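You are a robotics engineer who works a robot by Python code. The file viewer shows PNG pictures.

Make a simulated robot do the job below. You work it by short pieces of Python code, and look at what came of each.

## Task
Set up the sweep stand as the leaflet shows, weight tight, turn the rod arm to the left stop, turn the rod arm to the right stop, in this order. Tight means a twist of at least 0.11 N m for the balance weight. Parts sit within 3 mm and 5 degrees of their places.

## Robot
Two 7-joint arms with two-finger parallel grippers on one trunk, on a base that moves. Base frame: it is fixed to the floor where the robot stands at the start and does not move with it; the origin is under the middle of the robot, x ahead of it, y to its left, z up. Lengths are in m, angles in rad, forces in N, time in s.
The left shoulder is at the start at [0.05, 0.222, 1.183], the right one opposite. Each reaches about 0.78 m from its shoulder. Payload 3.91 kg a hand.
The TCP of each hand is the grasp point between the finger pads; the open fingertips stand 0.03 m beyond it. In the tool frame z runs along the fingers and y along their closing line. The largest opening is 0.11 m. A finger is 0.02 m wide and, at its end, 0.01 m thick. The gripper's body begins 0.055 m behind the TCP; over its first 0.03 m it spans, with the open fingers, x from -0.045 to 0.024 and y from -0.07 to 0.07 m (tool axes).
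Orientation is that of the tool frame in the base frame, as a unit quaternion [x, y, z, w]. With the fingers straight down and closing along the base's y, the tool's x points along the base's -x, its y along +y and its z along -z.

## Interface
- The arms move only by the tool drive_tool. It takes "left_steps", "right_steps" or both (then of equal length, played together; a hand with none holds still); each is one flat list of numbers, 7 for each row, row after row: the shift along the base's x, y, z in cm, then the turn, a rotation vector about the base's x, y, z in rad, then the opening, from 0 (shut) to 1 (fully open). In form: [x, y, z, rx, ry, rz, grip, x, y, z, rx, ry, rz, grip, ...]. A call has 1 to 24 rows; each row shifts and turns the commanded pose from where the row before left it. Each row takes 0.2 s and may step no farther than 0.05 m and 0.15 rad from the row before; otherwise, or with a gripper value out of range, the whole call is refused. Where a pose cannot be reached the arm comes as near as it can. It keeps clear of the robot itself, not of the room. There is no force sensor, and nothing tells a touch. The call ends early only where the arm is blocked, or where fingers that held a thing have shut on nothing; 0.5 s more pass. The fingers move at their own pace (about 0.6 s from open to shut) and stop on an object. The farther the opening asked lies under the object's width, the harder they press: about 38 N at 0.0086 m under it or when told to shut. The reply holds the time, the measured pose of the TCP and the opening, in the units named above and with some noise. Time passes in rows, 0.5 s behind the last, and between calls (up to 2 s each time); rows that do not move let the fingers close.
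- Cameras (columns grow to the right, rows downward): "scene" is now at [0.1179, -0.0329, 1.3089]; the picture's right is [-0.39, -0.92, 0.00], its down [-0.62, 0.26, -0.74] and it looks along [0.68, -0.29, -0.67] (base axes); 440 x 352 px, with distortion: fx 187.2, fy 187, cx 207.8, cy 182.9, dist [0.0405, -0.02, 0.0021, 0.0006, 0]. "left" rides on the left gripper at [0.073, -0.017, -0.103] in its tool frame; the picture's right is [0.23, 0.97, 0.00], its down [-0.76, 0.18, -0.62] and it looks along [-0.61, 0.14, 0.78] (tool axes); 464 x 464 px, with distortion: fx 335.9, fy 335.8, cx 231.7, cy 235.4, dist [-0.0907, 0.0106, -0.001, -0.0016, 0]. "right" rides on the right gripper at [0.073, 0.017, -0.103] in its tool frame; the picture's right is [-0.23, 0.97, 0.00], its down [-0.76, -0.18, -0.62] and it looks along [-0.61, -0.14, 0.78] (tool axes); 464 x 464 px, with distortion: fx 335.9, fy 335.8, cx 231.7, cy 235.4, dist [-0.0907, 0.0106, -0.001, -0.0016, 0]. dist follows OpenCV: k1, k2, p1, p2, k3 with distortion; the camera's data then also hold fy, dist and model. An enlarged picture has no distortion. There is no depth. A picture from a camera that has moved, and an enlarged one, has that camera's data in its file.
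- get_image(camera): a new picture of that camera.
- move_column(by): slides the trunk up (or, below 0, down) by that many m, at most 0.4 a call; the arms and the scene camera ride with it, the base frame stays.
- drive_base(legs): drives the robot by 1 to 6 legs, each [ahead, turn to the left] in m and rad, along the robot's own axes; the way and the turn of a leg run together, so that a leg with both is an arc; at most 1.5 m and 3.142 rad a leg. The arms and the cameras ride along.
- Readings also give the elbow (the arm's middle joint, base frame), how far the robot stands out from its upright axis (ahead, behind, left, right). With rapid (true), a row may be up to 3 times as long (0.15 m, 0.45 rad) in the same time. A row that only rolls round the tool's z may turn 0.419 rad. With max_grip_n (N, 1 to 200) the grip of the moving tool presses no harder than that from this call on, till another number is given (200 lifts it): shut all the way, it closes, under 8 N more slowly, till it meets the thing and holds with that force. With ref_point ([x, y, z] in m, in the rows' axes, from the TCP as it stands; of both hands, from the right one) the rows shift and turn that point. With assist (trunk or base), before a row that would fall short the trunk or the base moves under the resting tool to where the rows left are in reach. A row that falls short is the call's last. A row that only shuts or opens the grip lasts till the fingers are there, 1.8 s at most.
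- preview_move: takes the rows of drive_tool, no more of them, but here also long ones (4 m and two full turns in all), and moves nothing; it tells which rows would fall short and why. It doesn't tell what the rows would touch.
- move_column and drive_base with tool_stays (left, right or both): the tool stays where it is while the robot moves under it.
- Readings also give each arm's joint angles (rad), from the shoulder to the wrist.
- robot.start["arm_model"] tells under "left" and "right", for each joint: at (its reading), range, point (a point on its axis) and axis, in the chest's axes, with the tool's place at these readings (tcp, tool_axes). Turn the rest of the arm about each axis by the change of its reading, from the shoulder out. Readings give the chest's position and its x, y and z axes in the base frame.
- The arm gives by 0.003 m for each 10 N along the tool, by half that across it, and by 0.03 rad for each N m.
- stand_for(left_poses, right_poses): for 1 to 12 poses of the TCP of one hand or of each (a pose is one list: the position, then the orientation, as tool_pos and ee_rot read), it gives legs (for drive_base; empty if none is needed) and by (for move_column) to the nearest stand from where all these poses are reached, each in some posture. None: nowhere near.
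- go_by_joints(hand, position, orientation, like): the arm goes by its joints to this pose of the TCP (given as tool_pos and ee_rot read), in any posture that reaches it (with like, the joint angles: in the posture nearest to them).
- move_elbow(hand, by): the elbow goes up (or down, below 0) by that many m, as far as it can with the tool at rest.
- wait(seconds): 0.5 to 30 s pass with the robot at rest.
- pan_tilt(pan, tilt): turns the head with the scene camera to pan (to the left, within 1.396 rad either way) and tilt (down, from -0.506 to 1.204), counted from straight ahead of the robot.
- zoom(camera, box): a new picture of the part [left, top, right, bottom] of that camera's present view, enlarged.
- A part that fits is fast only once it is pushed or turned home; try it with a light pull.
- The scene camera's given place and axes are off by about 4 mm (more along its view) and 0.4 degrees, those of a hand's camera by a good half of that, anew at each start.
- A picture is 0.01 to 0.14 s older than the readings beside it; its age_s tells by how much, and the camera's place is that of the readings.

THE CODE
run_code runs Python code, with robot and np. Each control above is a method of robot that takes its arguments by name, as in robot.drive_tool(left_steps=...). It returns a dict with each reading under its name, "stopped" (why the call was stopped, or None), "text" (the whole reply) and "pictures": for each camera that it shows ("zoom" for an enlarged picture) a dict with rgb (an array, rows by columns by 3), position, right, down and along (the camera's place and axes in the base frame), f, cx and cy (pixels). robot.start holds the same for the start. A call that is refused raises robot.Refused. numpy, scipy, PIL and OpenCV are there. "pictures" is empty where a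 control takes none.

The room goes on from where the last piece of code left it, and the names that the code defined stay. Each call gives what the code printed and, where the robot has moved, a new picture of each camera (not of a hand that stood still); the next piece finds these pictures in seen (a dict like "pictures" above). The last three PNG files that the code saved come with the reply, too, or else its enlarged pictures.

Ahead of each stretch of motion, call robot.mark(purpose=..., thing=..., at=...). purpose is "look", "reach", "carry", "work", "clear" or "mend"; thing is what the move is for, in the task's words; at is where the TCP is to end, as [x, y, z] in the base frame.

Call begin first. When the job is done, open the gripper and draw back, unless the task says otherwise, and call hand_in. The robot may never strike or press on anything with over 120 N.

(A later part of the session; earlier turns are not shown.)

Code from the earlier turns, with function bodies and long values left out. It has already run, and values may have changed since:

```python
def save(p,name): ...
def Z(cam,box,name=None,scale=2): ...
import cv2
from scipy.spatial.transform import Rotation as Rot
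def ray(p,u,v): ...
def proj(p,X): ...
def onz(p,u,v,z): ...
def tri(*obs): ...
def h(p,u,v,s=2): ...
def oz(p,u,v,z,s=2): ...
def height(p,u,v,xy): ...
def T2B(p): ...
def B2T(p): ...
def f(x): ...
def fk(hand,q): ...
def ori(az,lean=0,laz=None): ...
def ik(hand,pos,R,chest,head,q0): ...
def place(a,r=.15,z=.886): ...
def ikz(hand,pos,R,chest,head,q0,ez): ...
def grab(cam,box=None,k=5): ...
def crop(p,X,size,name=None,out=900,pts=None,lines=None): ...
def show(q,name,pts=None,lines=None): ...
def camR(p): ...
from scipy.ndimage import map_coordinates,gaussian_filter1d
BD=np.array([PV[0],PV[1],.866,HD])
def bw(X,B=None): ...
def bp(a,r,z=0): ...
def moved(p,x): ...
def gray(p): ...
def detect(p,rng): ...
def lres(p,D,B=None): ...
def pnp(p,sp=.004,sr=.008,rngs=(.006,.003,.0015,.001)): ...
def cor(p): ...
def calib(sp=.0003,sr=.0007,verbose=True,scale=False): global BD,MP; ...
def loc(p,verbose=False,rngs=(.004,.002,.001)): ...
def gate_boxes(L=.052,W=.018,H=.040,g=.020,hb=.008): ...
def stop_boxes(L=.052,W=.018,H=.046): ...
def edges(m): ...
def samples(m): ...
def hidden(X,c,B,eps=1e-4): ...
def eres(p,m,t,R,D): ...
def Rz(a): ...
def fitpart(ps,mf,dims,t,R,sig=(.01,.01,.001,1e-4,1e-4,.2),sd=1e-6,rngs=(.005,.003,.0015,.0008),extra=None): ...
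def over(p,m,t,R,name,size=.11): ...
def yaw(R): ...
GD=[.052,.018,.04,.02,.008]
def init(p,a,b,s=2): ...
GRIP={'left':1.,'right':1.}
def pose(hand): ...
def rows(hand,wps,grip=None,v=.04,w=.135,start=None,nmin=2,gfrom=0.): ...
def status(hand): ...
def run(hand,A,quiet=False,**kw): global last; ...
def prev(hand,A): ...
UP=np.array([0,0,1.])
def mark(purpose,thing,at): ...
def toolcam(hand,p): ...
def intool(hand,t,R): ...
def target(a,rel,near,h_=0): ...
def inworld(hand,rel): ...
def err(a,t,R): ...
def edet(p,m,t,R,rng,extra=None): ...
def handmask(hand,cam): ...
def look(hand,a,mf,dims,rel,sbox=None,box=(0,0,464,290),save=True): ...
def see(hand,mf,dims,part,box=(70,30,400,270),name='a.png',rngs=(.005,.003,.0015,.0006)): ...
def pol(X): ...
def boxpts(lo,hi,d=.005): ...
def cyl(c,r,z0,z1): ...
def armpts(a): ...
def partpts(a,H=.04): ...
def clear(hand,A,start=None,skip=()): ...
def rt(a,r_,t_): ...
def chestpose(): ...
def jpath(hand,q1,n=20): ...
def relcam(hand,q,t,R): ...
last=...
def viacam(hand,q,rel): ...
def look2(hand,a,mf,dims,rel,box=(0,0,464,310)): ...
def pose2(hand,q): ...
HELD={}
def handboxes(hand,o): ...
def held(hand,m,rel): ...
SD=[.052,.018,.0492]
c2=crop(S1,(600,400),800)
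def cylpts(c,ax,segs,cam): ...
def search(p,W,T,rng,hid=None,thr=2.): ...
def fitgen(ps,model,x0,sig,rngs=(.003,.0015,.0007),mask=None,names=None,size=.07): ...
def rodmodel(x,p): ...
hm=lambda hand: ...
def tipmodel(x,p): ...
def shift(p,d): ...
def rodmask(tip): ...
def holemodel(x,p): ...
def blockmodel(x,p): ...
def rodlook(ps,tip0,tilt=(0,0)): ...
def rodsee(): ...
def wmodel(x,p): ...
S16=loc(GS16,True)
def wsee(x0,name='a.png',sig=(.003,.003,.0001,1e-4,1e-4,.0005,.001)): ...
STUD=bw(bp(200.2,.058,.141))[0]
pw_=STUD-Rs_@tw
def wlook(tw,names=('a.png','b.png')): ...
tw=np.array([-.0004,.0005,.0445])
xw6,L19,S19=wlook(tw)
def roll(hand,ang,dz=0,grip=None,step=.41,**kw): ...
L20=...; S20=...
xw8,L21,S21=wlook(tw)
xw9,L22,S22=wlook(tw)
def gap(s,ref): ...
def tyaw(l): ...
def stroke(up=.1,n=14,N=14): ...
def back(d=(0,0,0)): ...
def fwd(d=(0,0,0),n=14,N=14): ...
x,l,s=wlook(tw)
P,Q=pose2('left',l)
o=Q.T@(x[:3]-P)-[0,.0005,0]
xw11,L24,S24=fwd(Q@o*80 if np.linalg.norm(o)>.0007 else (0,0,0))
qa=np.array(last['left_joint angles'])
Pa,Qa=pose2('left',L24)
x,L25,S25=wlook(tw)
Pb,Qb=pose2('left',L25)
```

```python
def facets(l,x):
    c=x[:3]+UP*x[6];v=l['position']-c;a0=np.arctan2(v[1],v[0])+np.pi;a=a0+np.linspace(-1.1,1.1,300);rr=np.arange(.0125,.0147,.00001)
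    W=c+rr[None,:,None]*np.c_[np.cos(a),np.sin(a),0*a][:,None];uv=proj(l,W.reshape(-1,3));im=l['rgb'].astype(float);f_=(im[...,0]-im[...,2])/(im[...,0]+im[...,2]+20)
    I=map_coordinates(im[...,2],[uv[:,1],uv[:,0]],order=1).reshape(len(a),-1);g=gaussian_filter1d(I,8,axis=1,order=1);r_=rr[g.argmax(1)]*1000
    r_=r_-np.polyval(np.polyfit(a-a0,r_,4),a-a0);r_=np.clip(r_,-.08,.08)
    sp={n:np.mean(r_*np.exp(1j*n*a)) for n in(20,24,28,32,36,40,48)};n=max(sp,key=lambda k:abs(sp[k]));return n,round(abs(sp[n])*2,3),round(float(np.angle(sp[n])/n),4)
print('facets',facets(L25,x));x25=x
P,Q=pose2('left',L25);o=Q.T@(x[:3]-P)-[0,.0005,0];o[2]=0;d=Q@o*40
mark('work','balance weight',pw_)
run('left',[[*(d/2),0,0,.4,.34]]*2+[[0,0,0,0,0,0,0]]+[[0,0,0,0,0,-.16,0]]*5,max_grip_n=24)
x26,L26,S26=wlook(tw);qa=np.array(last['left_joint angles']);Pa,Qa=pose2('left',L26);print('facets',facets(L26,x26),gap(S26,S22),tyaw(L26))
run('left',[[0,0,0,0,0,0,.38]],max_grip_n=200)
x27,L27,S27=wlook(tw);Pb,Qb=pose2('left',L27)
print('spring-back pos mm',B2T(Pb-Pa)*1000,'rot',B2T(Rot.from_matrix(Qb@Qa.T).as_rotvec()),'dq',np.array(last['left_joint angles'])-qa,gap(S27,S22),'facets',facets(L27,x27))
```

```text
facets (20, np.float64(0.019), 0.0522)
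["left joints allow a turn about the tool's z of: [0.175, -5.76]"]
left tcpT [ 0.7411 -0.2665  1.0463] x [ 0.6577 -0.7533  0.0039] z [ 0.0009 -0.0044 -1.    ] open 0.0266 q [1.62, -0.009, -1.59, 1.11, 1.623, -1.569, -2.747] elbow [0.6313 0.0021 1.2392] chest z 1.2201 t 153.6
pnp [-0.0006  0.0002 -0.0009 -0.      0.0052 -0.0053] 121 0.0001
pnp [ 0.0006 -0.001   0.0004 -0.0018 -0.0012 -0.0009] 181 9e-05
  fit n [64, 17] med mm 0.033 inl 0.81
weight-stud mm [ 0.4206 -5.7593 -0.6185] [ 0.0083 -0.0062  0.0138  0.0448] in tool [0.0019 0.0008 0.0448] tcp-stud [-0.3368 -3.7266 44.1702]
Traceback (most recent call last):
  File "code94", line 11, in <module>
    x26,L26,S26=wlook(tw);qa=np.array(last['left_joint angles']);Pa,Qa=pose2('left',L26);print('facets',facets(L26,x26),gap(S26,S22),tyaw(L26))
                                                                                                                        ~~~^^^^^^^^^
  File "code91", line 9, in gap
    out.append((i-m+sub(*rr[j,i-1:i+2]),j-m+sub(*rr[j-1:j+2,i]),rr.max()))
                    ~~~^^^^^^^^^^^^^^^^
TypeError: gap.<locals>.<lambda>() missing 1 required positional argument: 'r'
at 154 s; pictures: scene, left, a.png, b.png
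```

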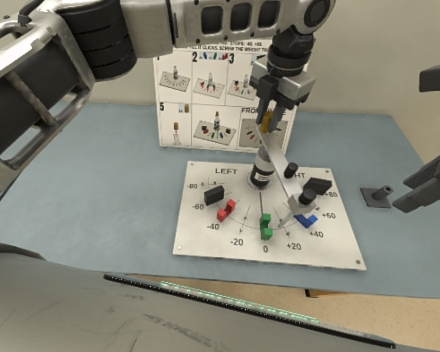

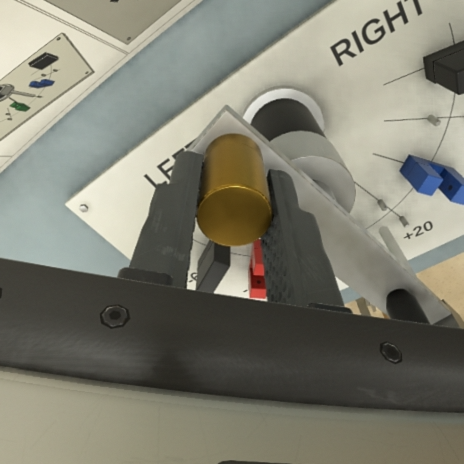

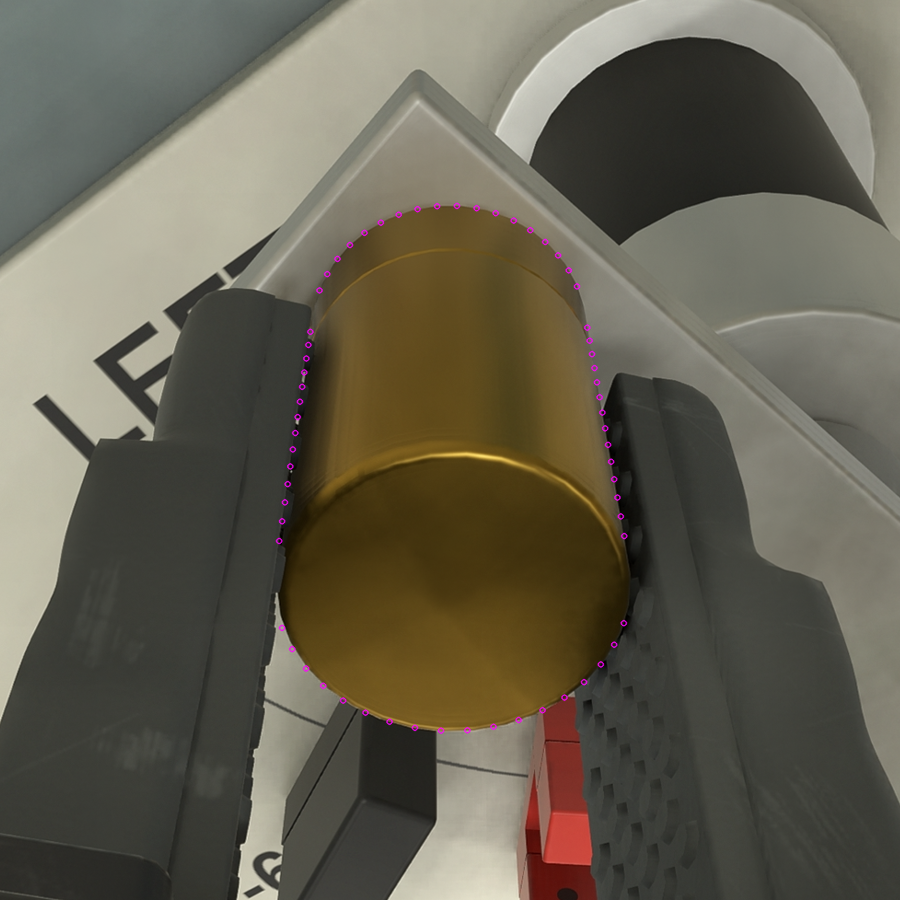

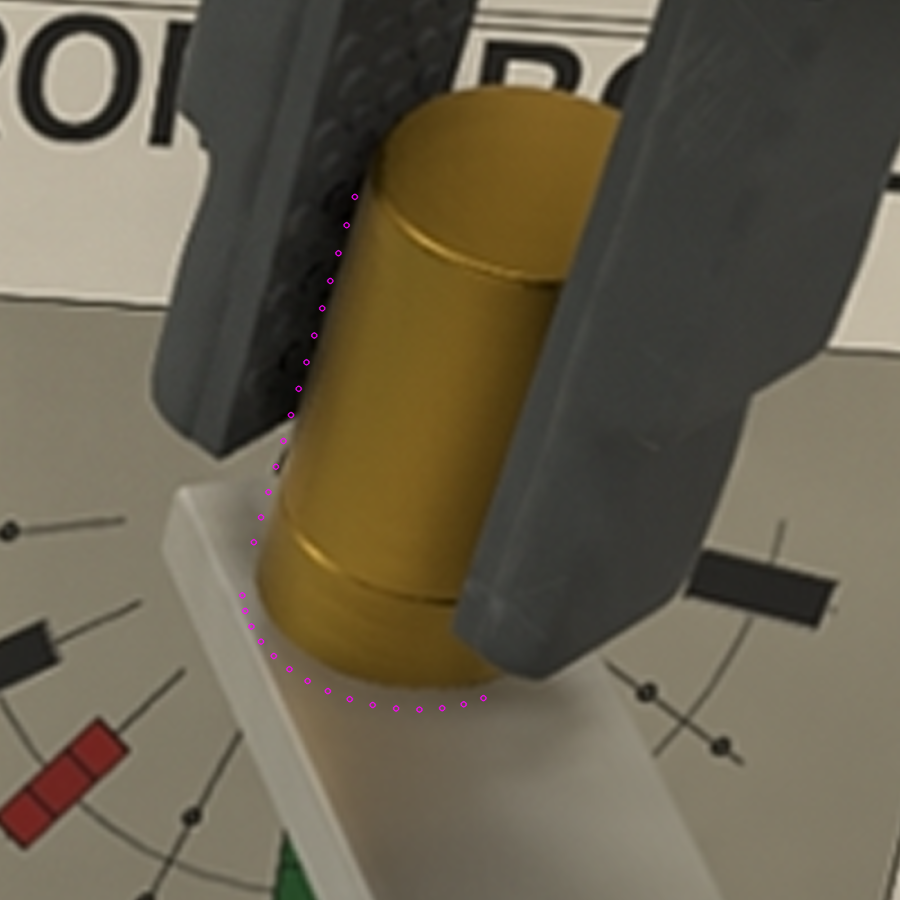

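```python
mark('clear','balance weight',pw_+.06*UP)
run('left',[[0,0,0,0,0,0,.42]],max_grip_n=200)
L27=loc(grab('left',(0,0,464,330)),True);S27=loc(grab('scene',[170,85,380,275],k=6),True);Pb,Qb=pose2('left',L27)
print('spring-back pos mm',B2T(Pb-Pa)*1000,'rot',B2T(Rot.from_matrix(Qb@Qa.T).as_rotvec()),'dq',np.array(last['left_joint angles'])-qa)
def armmodel(x,p):
    a=x[0];X=[];T=[]
    for c,sg in((bp(a,x[1],.141),[(x[2],.008,x[3],0,1)]),(bp(a,.15,.158),[(.011,0,.0215,1,1)]),(bp(a+180,.058,.141+x[4]),[(.0135,0,.0443,1,0)])):
        A_,B_=cylpts(bw(c)[0],UP,sg,p['position']);X.append(A_);T.append(B_)
    return np.concatenate(X),np.concatenate(T)
print('knob',pol(tri((crop(S16,bw(bp(20,.08,.1))[0],800),543,328),(c2,272,434))[0]))
crop(S27,bw(bp(14,.06,.1))[0],800,'a.png',pts=armmodel([14,.09,.01,.033,0],S27)[0]);
```

```text
["left joints allow a turn about the tool's z of: [0.175, -5.76]"]
left tcpT [ 0.7405 -0.2641  1.0461] x [ 0.648  -0.7616  0.0039] z [ 0.0009 -0.0044 -1.    ] open 0.0465 q [1.618, -0.005, -1.59, 1.112, 1.621, -1.571, -2.759] elbow [0.6319 0.003  1.2334] chest z 1.2207 t 154.3
pnp [-0.0008  0.0012 -0.0013  0.0019  0.0047 -0.0011] 142 0.0001
pnp [ 0.0005 -0.0015  0.0005 -0.0025 -0.0017 -0.001 ] 180 8e-05
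spring-back pos mm [ 0.3069  3.3406 -0.2219] rot [-0.0012 -0.0016 -0.0135] dq [-0.002  0.004  0.     0.002 -0.002 -0.002 -0.012]
knob [ 0.0852 19.5486  0.1744]
at 154 s; pictures: scene, left, a.png
```

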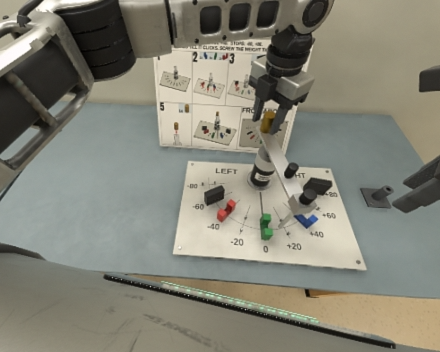

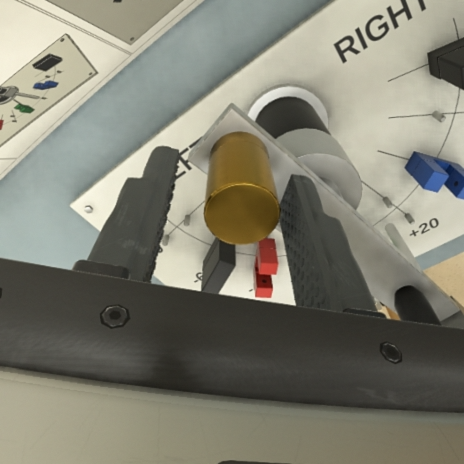

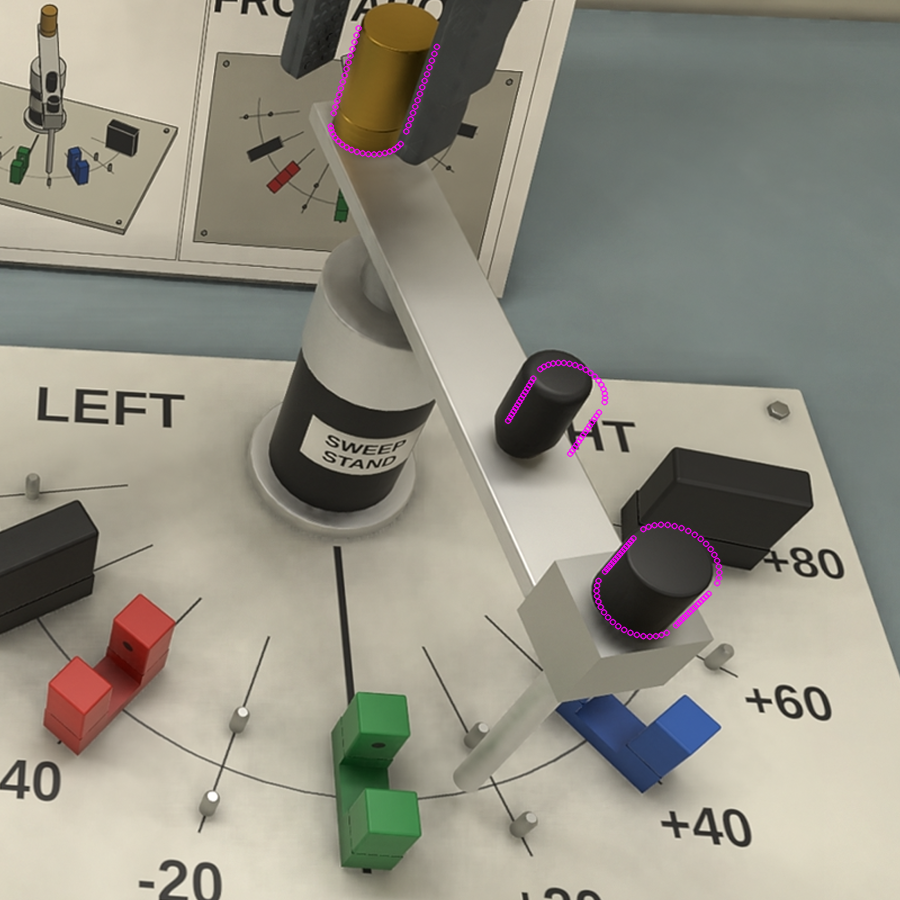

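```python
HELD['left']=None
p,R=pose('left');p2=T2B([.66,.10,1.12])
A=rows('left',[(p+.04*UP,R),(p+T2B([-.005,.03,.065]),R),(p2,ori(10))]);prev('left',A)
mark('clear','balance weight',p2);run('left',A)
def armsee(a,x0=None,name='a.png',mask=None):
    s=loc(grab('scene',[170,85,380,275],k=6),True)
    x=fitgen([s],armmodel,[a,.085,.009,.033,0] if x0 is None else [a,*x0[1:]],[3,.002,.001,.002,.002] if x0 is None else [3,1e-5,1e-5,1e-5,.002],mask=mask);print('arm',x)
    crop(s,bw(bp(0,.06,.08))[0],950,name,pts=armmodel(x,s)[0][::3]);return x,s
xa,S28=armsee(13.3)
def kp(a,z=.184): return bw(bp(a,.085,z))[0]
a0=xa[0];p,R=pose('right')
A=rows('right',[(kp(a0,.235)+T2B([-.015,-.03,.003]),ori(a0+8)),(kp(a0,.222),ori(a0))],v=.03)
def arc(a1,a2,st=5.):
    n=max(1,int(np.ceil(abs(a2-a1)/st)));w_=np.ones(n+(2 if n>3 else 0))
    if n>3: w_[0]=.5;w_[-2]=.7;w_[-1]=.35
    aa=a1+(a2-a1)*np.r_[0,np.cumsum(w_)]/w_.sum();return np.array([[*((kp(b)-kp(a))*100),0,0,np.radians(b-a),0] for a,b in zip(aa,aa[1:])])
prev('right',np.r_[A,[[0,0,-3.8,0,0,0,.3]],arc(a0,-55.5,10),arc(-55.5,75.5,10)])
```

```text
every row is in reach
["left joints allow a turn about the tool's z of: [0.873, -4.887]"]
left tcpT [0.6597 0.1015 1.1199] x [ 0.9845  0.1756 -0.0002] z [-0.0005  0.0019 -1.    ] open 0.0465 q [1.766, 1.243, -1.485, 2.059, 1.758, -1.782, -1.995] elbow [0.483  0.3232 1.2483] chest z 1.221 t 157.1
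pnp [ 0.0006 -0.0015  0.0005 -0.0026 -0.0015 -0.0008] 180 8e-05
  fit n [152] med mm 0.147 inl 0.68
arm [13.4468  0.0845  0.0099  0.0325  0.0002]
every row is in reach
at 157 s; pictures: scene, left, a.png
```

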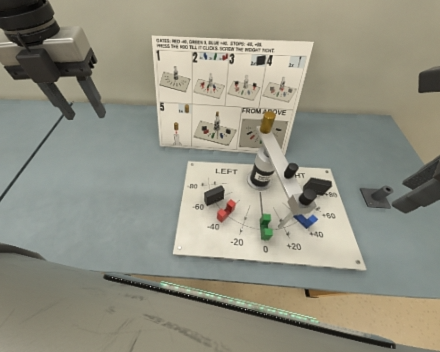

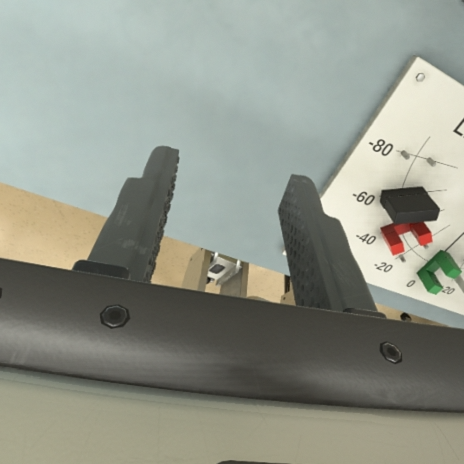

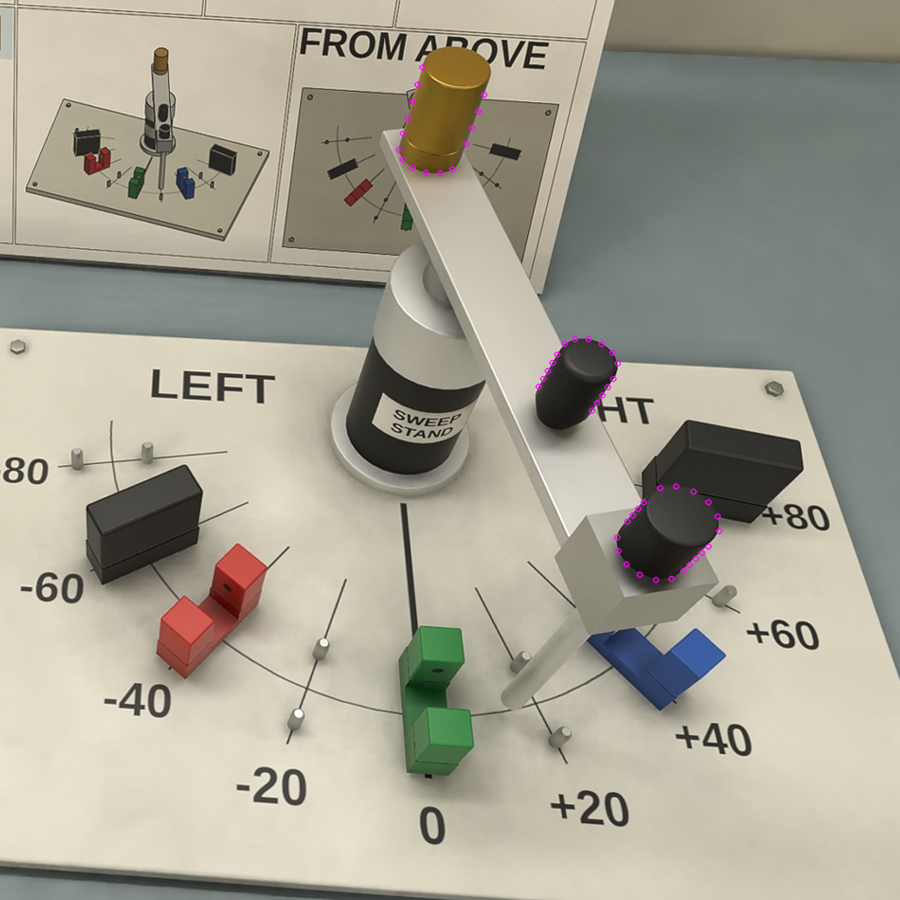

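```python
def checkall(ps):
    for a,mf,dm in((-60,stop_boxes,SD),(-40,gate_boxes,GD),(0,gate_boxes,GD),(40,gate_boxes,GD),(80,stop_boxes,SD)):
        k=fitpart(ps,mf,dm,bw(bp(a,.15,-.0007))[0],Rz(BD[3]+np.radians(a)),sig=(.003,.003,.001,.005,.005,.05),rngs=(.002,.001,.0006));print(a,end='');err(a,*k[1:])
checkall([S28])
mark('reach','rod arm',kp(a0));run('right',A)
R29=loc(grab('right',(0,0,464,300)),True);P,Q=pose2('right',R29)
x=fitgen([R29],armmodel,xa,[3,.002,.001,.002,.002],mask=hm('right'),names=['a.png'],size=.22);print(x,'knob in tool',Q.T@(bw(bp(x[0],x[1],.184))[0]-P),'yaw',yaw(Q))
```

```text
fit n 71 med mm 0.027 inl 0.75 dims [0.052  0.018  0.0492]
-60   radial, tangential, up mm [-0.35 -0.58 -2.29] rot deg [-0.08  0.18 -0.27]
  fit n 152 med mm 0.106 inl 0.69 dims [0.052 0.018 0.04  0.02  0.008]
-40   radial, tangential, up mm [-0.52 -0.73 -2.64] rot deg [ 0.18 -0.78  0.18]
  fit n 147 med mm 0.103 inl 0.68 dims [0.052 0.018 0.04  0.02  0.008]
0   radial, tangential, up mm [-0.27  0.43 -1.92] rot deg [ 0.2  -0.68 -0.43]
  fit n 111 med mm 0.067 inl 0.84 dims [0.052 0.018 0.04  0.02  0.008]
40   radial, tangential, up mm [-0.09  0.7  -1.19] rot deg [-0.08 -0.22  0.03]
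  fit n 66 med mm 0.074 inl 0.67 dims [0.052  0.018  0.0492]
80   radial, tangential, up mm [ 0.41  0.4  -1.29] rot deg [-0.34 -0.9  -0.47]
["right joints allow a turn about the tool's z of: [2.443, -4.014]"]
right tcpT [ 0.6047 -0.3021  1.0805] x [0.9717 0.2364 0.002 ] z [ 0.0019  0.0006 -1.    ] open 0.0422 q [1.868, 0.644, -1.723, 2.061, -1.349, 1.484, 1.019] elbow [ 0.4987 -0.5675  1.2917] chest z 1.2211 t 159.0
pnp [-0.0014 -0.      0.0014  0.0033  0.002   0.001 ] 195 9e-05
  fit n [58] med mm 0.038 inl 0.97
[13.269   0.0845  0.0098  0.0345  0.0002] knob in tool [ 0.0008 -0.0001  0.0357] yaw 13.80745810274515
at 159 s; pictures: scene, right, a.png
```

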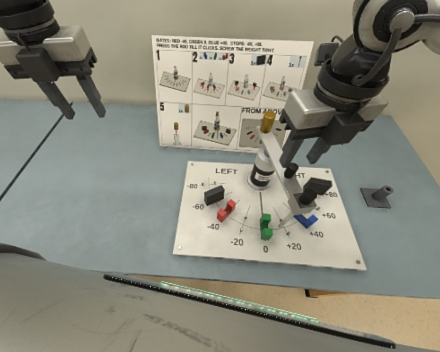

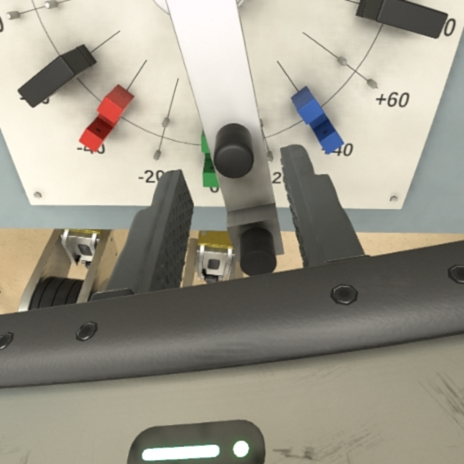

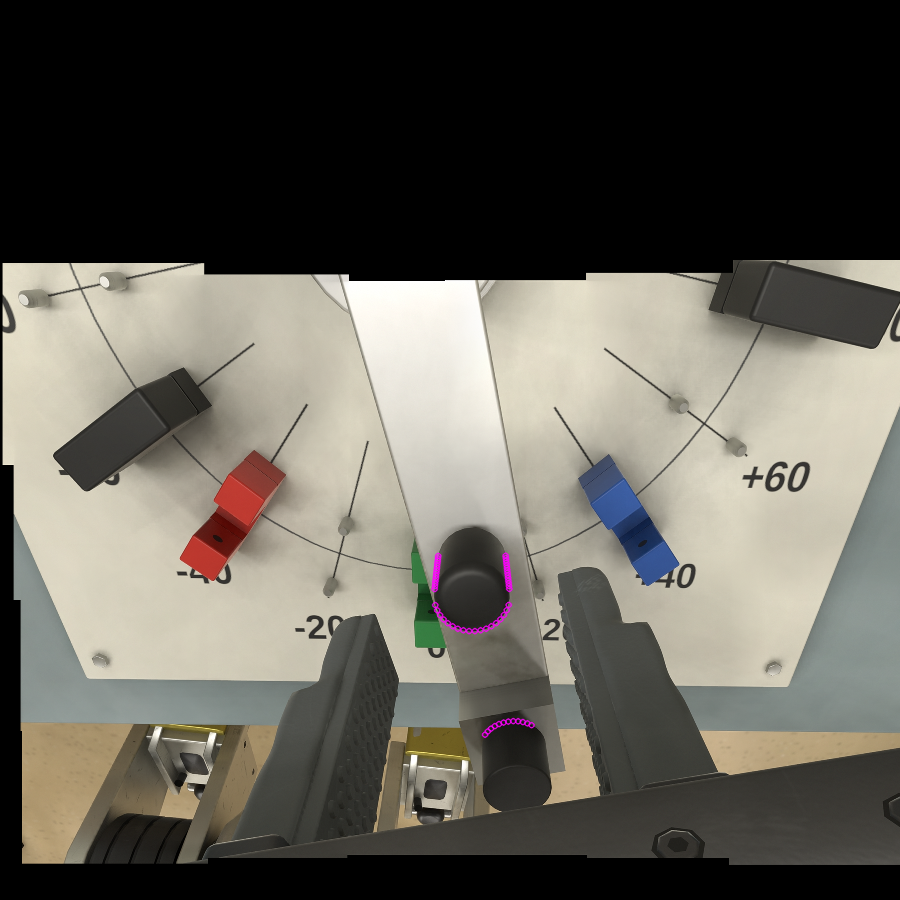

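```python
a0=13.35;p,R=pose('right');d=Q@np.array([.0004,0,.0357])*100
mark('reach','rod arm',kp(a0))
run('right',[[*(d*.4),0,0,-.004,.36],[*(d*.4),0,0,0,.33],[*(d*.2),0,0,0,.29],[0,0,0,0,0,0,0]],max_grip_n=16)
def tcpang():
    r_=loc(grab('right',(0,0,464,300)),True);s=loc(grab('scene',[170,85,380,275],k=6),True);P,Q=pose2('right',r_);print('tcp polar',pol(P),'yaw',yaw(Q));return r_,s,pol(P)[1]
if last['right_opening']>.015:
    mark('work','rod arm',kp(-55));run('right',arc(a0,-50))
    R30,S30,an=tcpang();crop(S30,bw(bp(-52,.15,.04))[0],330,'a.png');crop(R30,bw(bp(-50,.15,.03))[0],1100,'b.png');
```

```text
["right joints allow a turn about the tool's z of: [1.92, -4.014]"]
right tcpT [ 0.606  -0.3016  1.0458] x [0.9717 0.2364 0.002 ] z [ 0.0019  0.0006 -1.    ] open 0.02 q [1.801, 0.639, -1.77, 2.072, -1.438, 1.429, 1.035] elbow [ 0.5036 -0.569   1.2731] chest z 1.221 t 160.9
["right joints allow a turn about the tool's z of: [1.396, -5.236]"]
right tcpT [ 0.6345 -0.2177  1.0462] x [ 0.6425 -0.7663  0.0011] z [-0.0005 -0.0019 -1.    ] open 0.02 q [1.81, 0.319, -1.785, 1.836, -1.384, 1.386, 2.215] elbow [ 0.5509 -0.4887  1.2871] chest z 1.222 t 164.2
pnp [ 0.0009 -0.0001  0.0012  0.0014 -0.0003 -0.0061] 143 6e-05
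pnp [-0.0007 -0.001   0.0005 -0.0016  0.001  -0.0011] 227 0.0001
tcp polar [  0.0849 -49.5592   0.1844] yaw -49.67720721337111
at 164 s; pictures: scene, right, a.png, b.png
```

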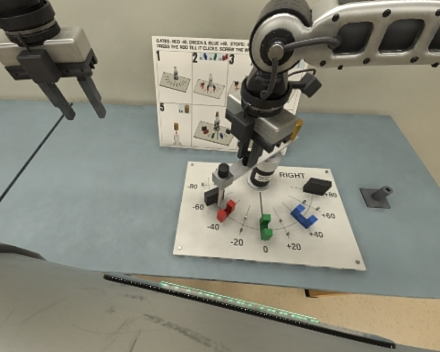

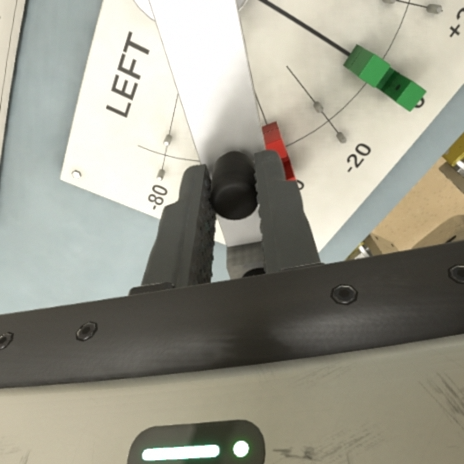

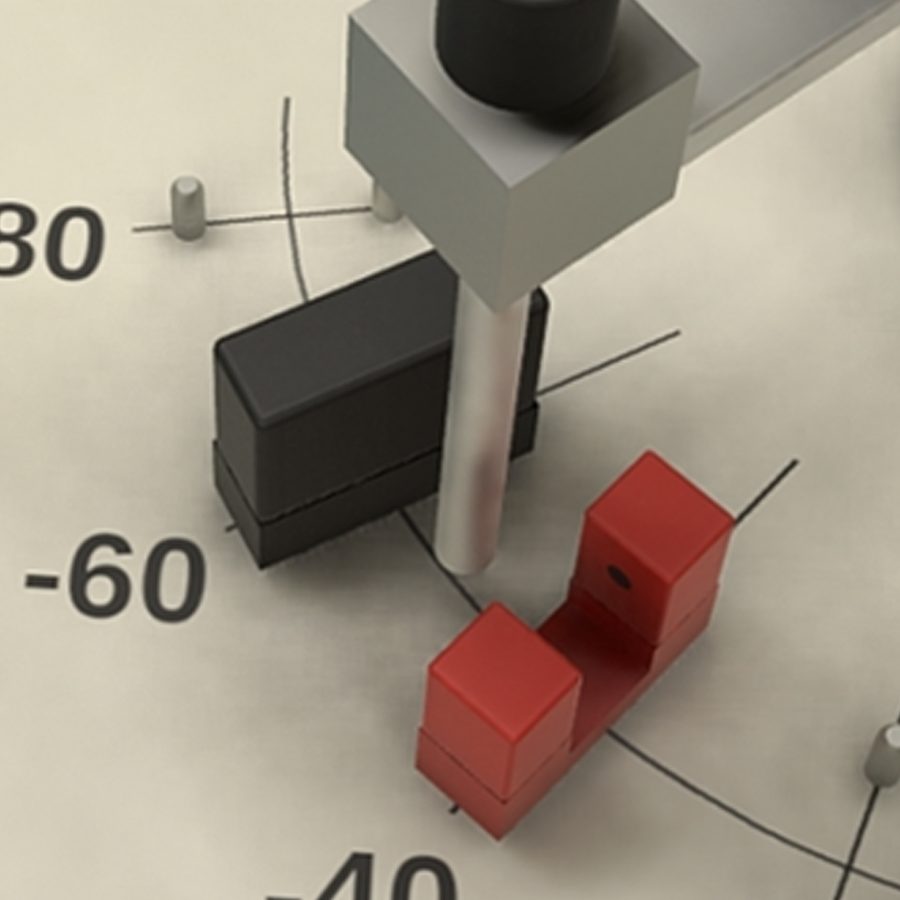

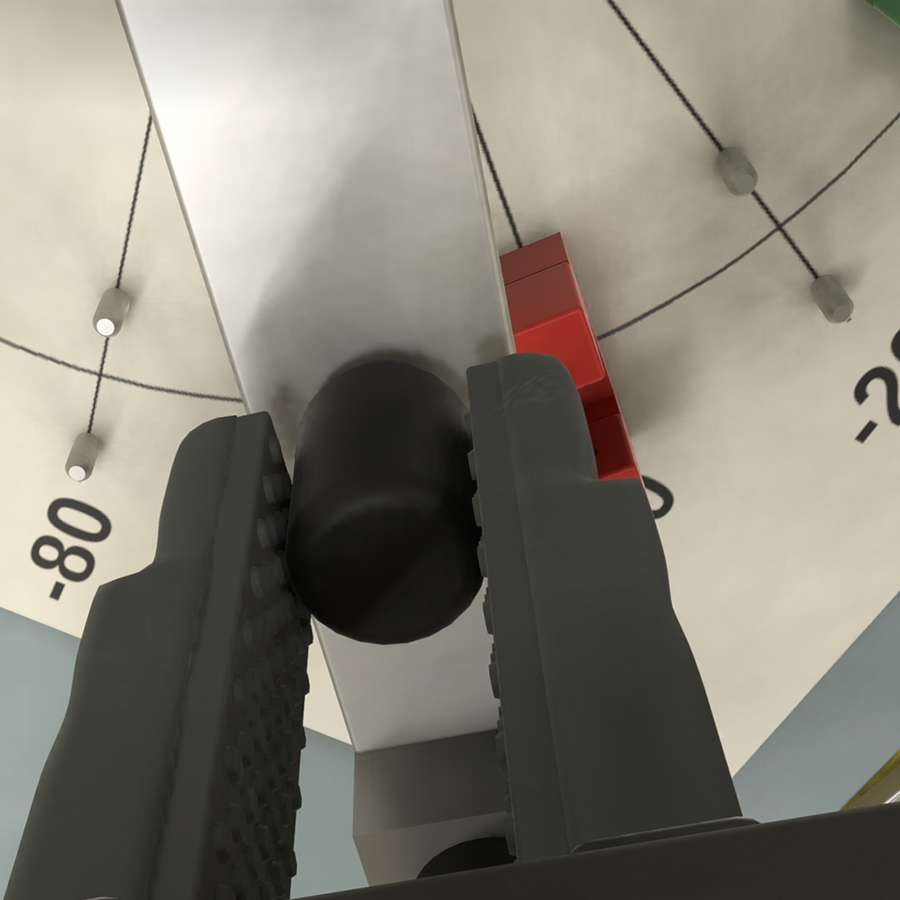

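```python
def rodang(s,a):
    def m(x,p):
        A1,B1=cylpts(bw(bp(x[0],.15,x[1]))[0],UP,[(.005,0,.06,1,0)],p['position']);A2,B2=cylpts(bw(bp(x[0],.15,.158))[0],UP,[(.011,0,.0215,1,1)],p['position']);return np.r_[A1,A2],np.r_[B1,B2]
    x=fitgen([s],m,[a,.015],[1,.002],mask=hm('right'));print('rod angle, tip height',x);return x[0]
an=rodang(S30,an);goal=-50+(-54.65-an)-1.0;print(goal)
mark('work','rod arm',kp(-54.7));run('right',arc(-50,goal,2.1))
R31,S31,at=tcpang();an=rodang(S31,-54.7);crop(S31,bw(bp(-52,.15,.04))[0],330,'a.png');
```

```text
fit n [106] med mm 0.17 inl 0.59
rod angle, tip height [-49.7659   0.0158]
-55.88410732275443
["right joints allow a turn about the tool's z of: [0.698, -5.236]"]
right tcpT [ 0.6384 -0.2123  1.0462] x [ 0.5624 -0.8269  0.004 ] z [ 0.0006 -0.0044 -1.    ] open 0.0196 q [1.812, 0.293, -1.789, 1.799, -1.377, 1.388, 2.306] elbow [ 0.5523 -0.4817  1.2883] chest z 1.222 t 165.2
pnp [ 0.0002 -0.0002  0.0005  0.0059 -0.0003 -0.0049] 120 6e-05
pnp [-0.0007 -0.001   0.0005 -0.0016  0.001  -0.0011] 232 0.0001
tcp polar [  0.0853 -54.6352   0.1845] yaw -55.5435409738331
  fit n [107] med mm 0.172 inl 0.6
rod angle, tip height [-55.0301   0.0155]
at 165 s; pictures: scene, right, a.png
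```

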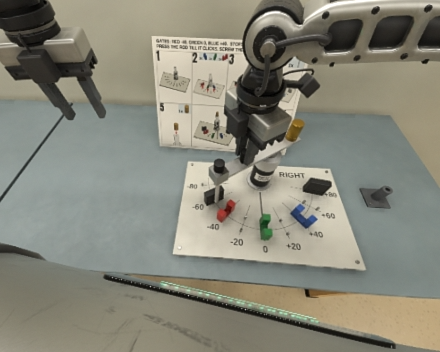

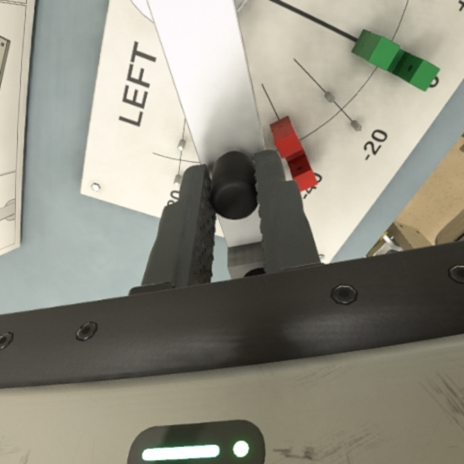

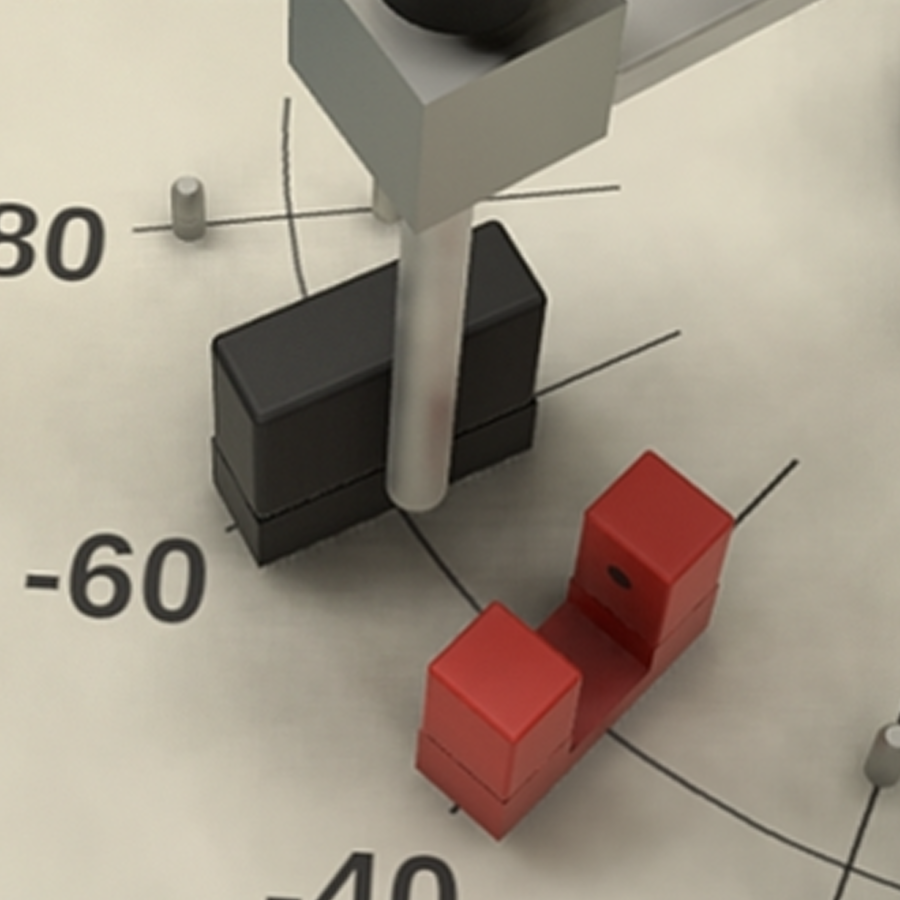

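```python
A=arc(goal,70,6.);print(len(A))
mark('work','rod arm',kp(74.7));run('right',A)
R32,S32,at=tcpang();an=rodang(S32,at);crop(S32,bw(bp(70,.15,.07))[0],450,'a.png');
```

```text
23
["right joints allow a turn about the tool's z of: [3.491, -2.793]"]
right tcpT [ 0.6581 -0.3615  1.0462] x [ 0.3441  0.9389 -0.0009] z [-0.0028  0.     -1.    ] open 0.0199 q [1.751, 0.738, -1.745, 1.878, -1.457, 1.484, -0.23] elbow [ 0.485  -0.593   1.2607] chest z 1.2217 t 170.1
pnp [-0.0004 -0.0004  0.0001 -0.001   0.0025  0.0026] 135 6e-05
pnp [-0.0006 -0.001   0.0004 -0.0017  0.001  -0.0011] 242 0.0001
tcp polar [ 0.0838 68.673   0.1852] yaw 69.96085129800106
  fit n [89] med mm 0.23 inl 0.55
rod angle, tip height [69.3014  0.0154]
at 170 s; pictures: scene, right, a.png
```

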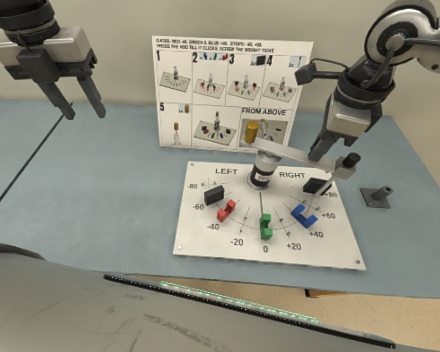

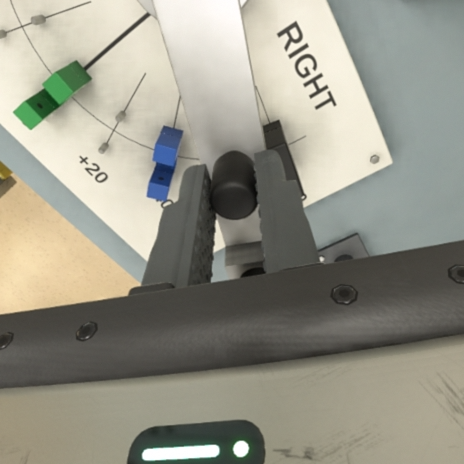

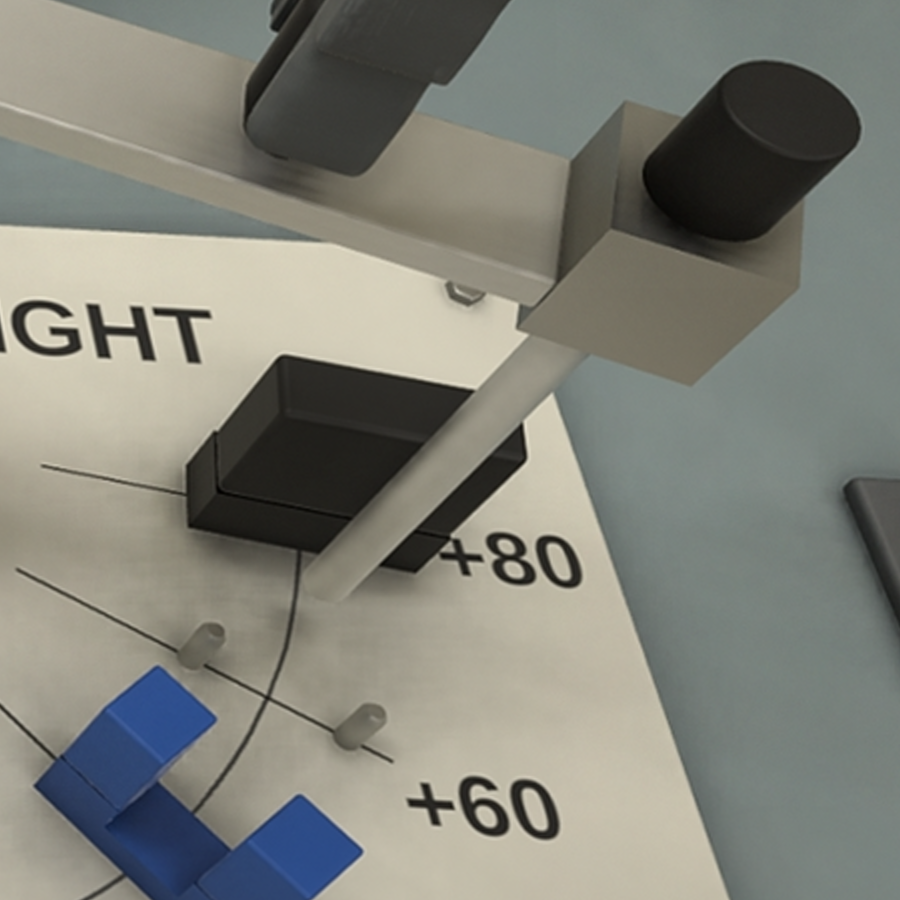

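```python
goal2=70+(74.75-an)+1.0
mark('work','rod arm',kp(74.7));run('right',arc(70,goal2,2.2))
R33,S33,at=tcpang();an=rodang(S33,74.8);crop(S33,bw(bp(70,.15,.07))[0],450,'a.png');
```

```text
["right joints allow a turn about the tool's z of: [3.316, -2.618]"]
right tcpT [ 0.6652 -0.3633  1.0465] x [ 0.2346  0.9721 -0.0061] z [-0.0069 -0.0046 -1.    ] open 0.0196 q [1.744, 0.723, -1.74, 1.836, -1.457, 1.494, -0.368] elbow [ 0.4858 -0.5839  1.2607] chest z 1.2211 t 171.1
pnp [-0.0012 -0.0026 -0.0009  0.0009 -0.      0.0029] 114 6e-05
pnp [-0.0008 -0.0013  0.0007 -0.0022  0.0011 -0.0013] 244 0.0001
tcp polar [ 0.0834 74.6906  0.1851] yaw 76.25587547007491
  fit n [92] med mm 0.264 inl 0.54
rod angle, tip height [74.9556  0.0158]
at 171 s; pictures: scene, right, a.png
```

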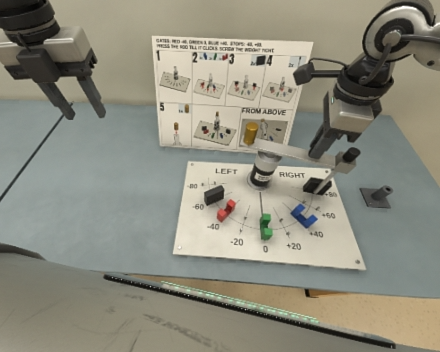

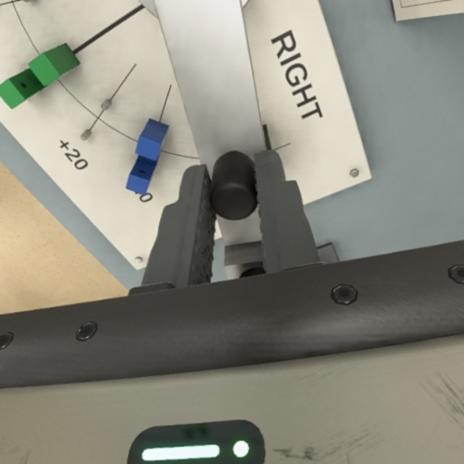

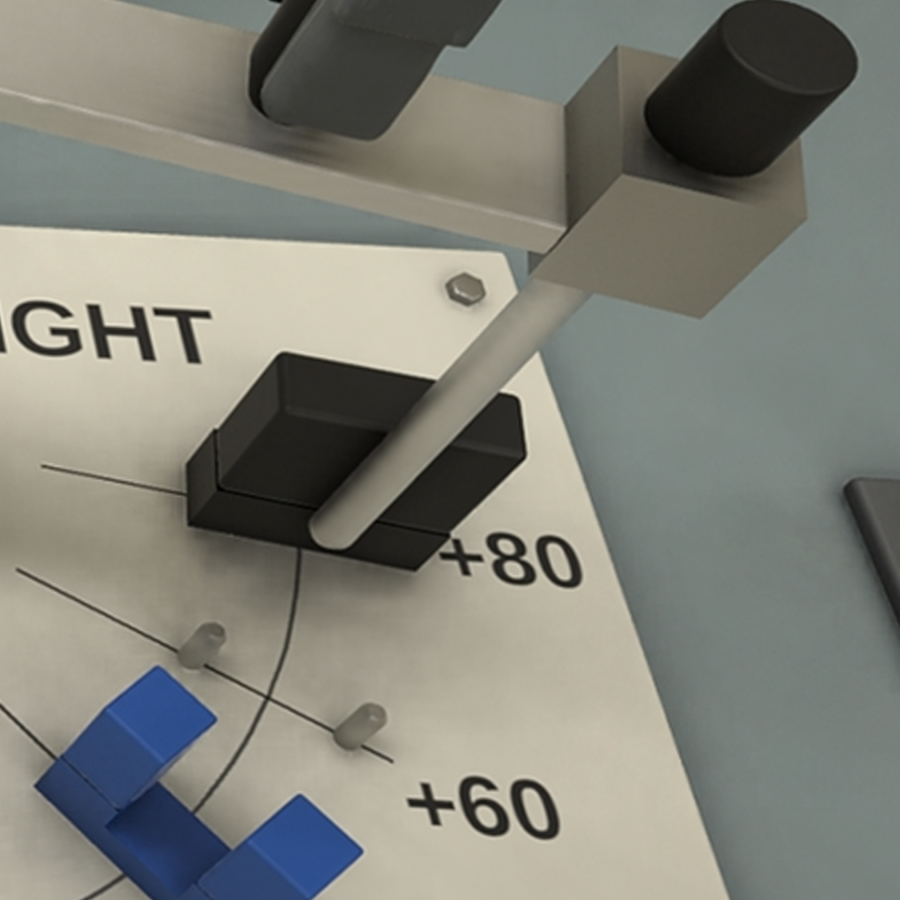

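```python
p,R=pose('right');p2=p+T2B([-.06,-.04,.13])
mark('clear','rod arm',p2)
A0=np.array([[0,0,0,0,0,0,.42]]);GRIP['right']=.42
run('right',np.r_[A0,rows('right',[(p+.045*UP,R),(p2,R)],v=.03)],max_grip_n=200)
R34=loc(grab('right',(0,0,464,300)),True);S34=loc(grab('scene',[150,30,410,280],k=6),True)
an=rodang(S34,74.8);checkall([S34,R34])
x=fitgen([S34],armmodel,[an,*xa[1:]],[3,1e-5,1e-5,1e-5,.002]);print('arm',x)
crop(S34,bw(bp(0,.04,.06))[0],1250,'a.png');crop(S34,bw(bp(255,.058,.155))[0],220,'b.png');
```

```text
["right joints allow a turn about the tool's z of: [3.491, -2.618]"]
right tcpT [ 0.6072 -0.4039  1.1769] x [0.2346 0.9721 0.0062] z [ 0.0026  0.0058 -1.    ] open 0.0457 q [2.002, 0.92, -1.585, 1.965, -1.197, 1.765, -0.384] elbow [ 0.4263 -0.6229  1.3037] chest z 1.2217 t 173.4
pnp [ 0.0001 -0.0001 -0.0014  0.0002  0.0008  0.0011] 93 9e-05
pnp [ 0.0002 -0.0005  0.0004 -0.0007 -0.0002 -0.0011] 245 9e-05
  fit n [108] med mm 0.182 inl 0.71
rod angle, tip height [74.8583  0.016 ]
  fit n 71 med mm 0.021 inl 0.75 dims [0.052  0.018  0.0492]
-60   radial, tangential, up mm [-0.42 -1.06 -2.25] rot deg [-0.1   0.31 -0.25]
  fit n 154 med mm 0.111 inl 0.69 dims [0.052 0.018 0.04  0.02  0.008]
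-40   radial, tangential, up mm [-0.21 -0.52 -2.01] rot deg [ 0.08 -0.65  0.21]
  fit n 173 med mm 0.122 inl 0.62 dims [0.052 0.018 0.04  0.02  0.008]
0   radial, tangential, up mm [ 0.01  0.07 -0.64] rot deg [ 0.39  0.01 -0.24]
  fit n 333 med mm 0.103 inl 0.79 dims [0.052 0.018 0.04  0.02  0.008]
40   radial, tangential, up mm [-0.03  0.18 -0.28] rot deg [ 0.1  -0.1   0.05]
  fit n 80 med mm 0.057 inl 0.76 dims [0.052  0.018  0.0492]
80   radial, tangential, up mm [ 1.    1.52 -1.93] rot deg [-0.61 -0.58 -0.18]
  fit n [141] med mm 0.234 inl 0.56
arm [74.9165  0.0845  0.0099  0.0325  0.0005]
at 173 s; pictures: scene, right, a.png, b.png
```

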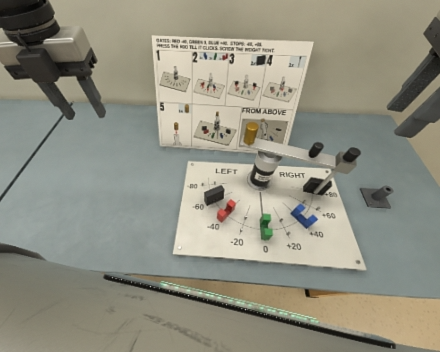

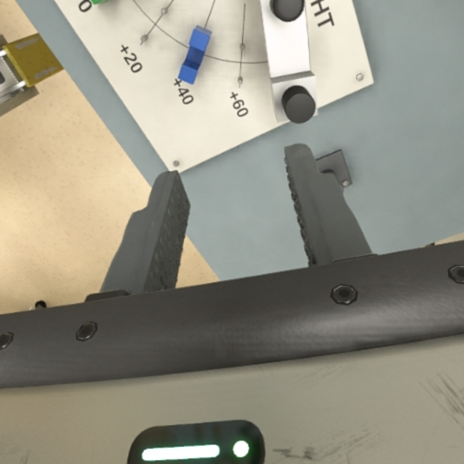

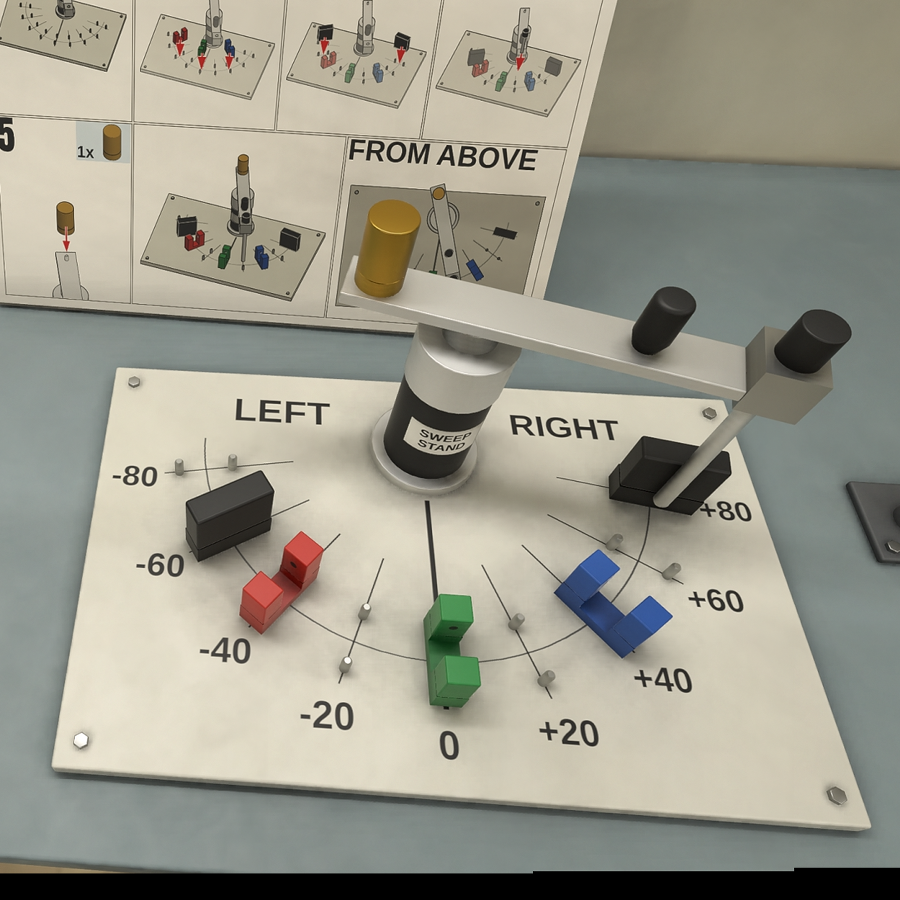

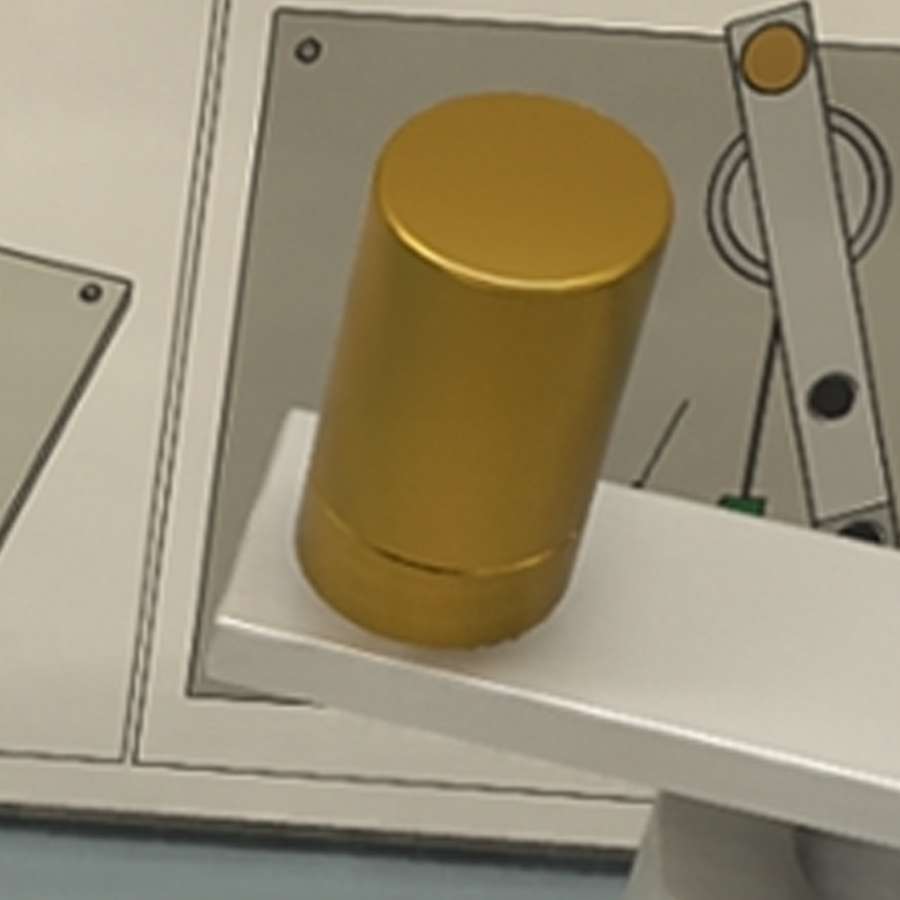

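Request:
hand_in()

```text
Handed in.
```

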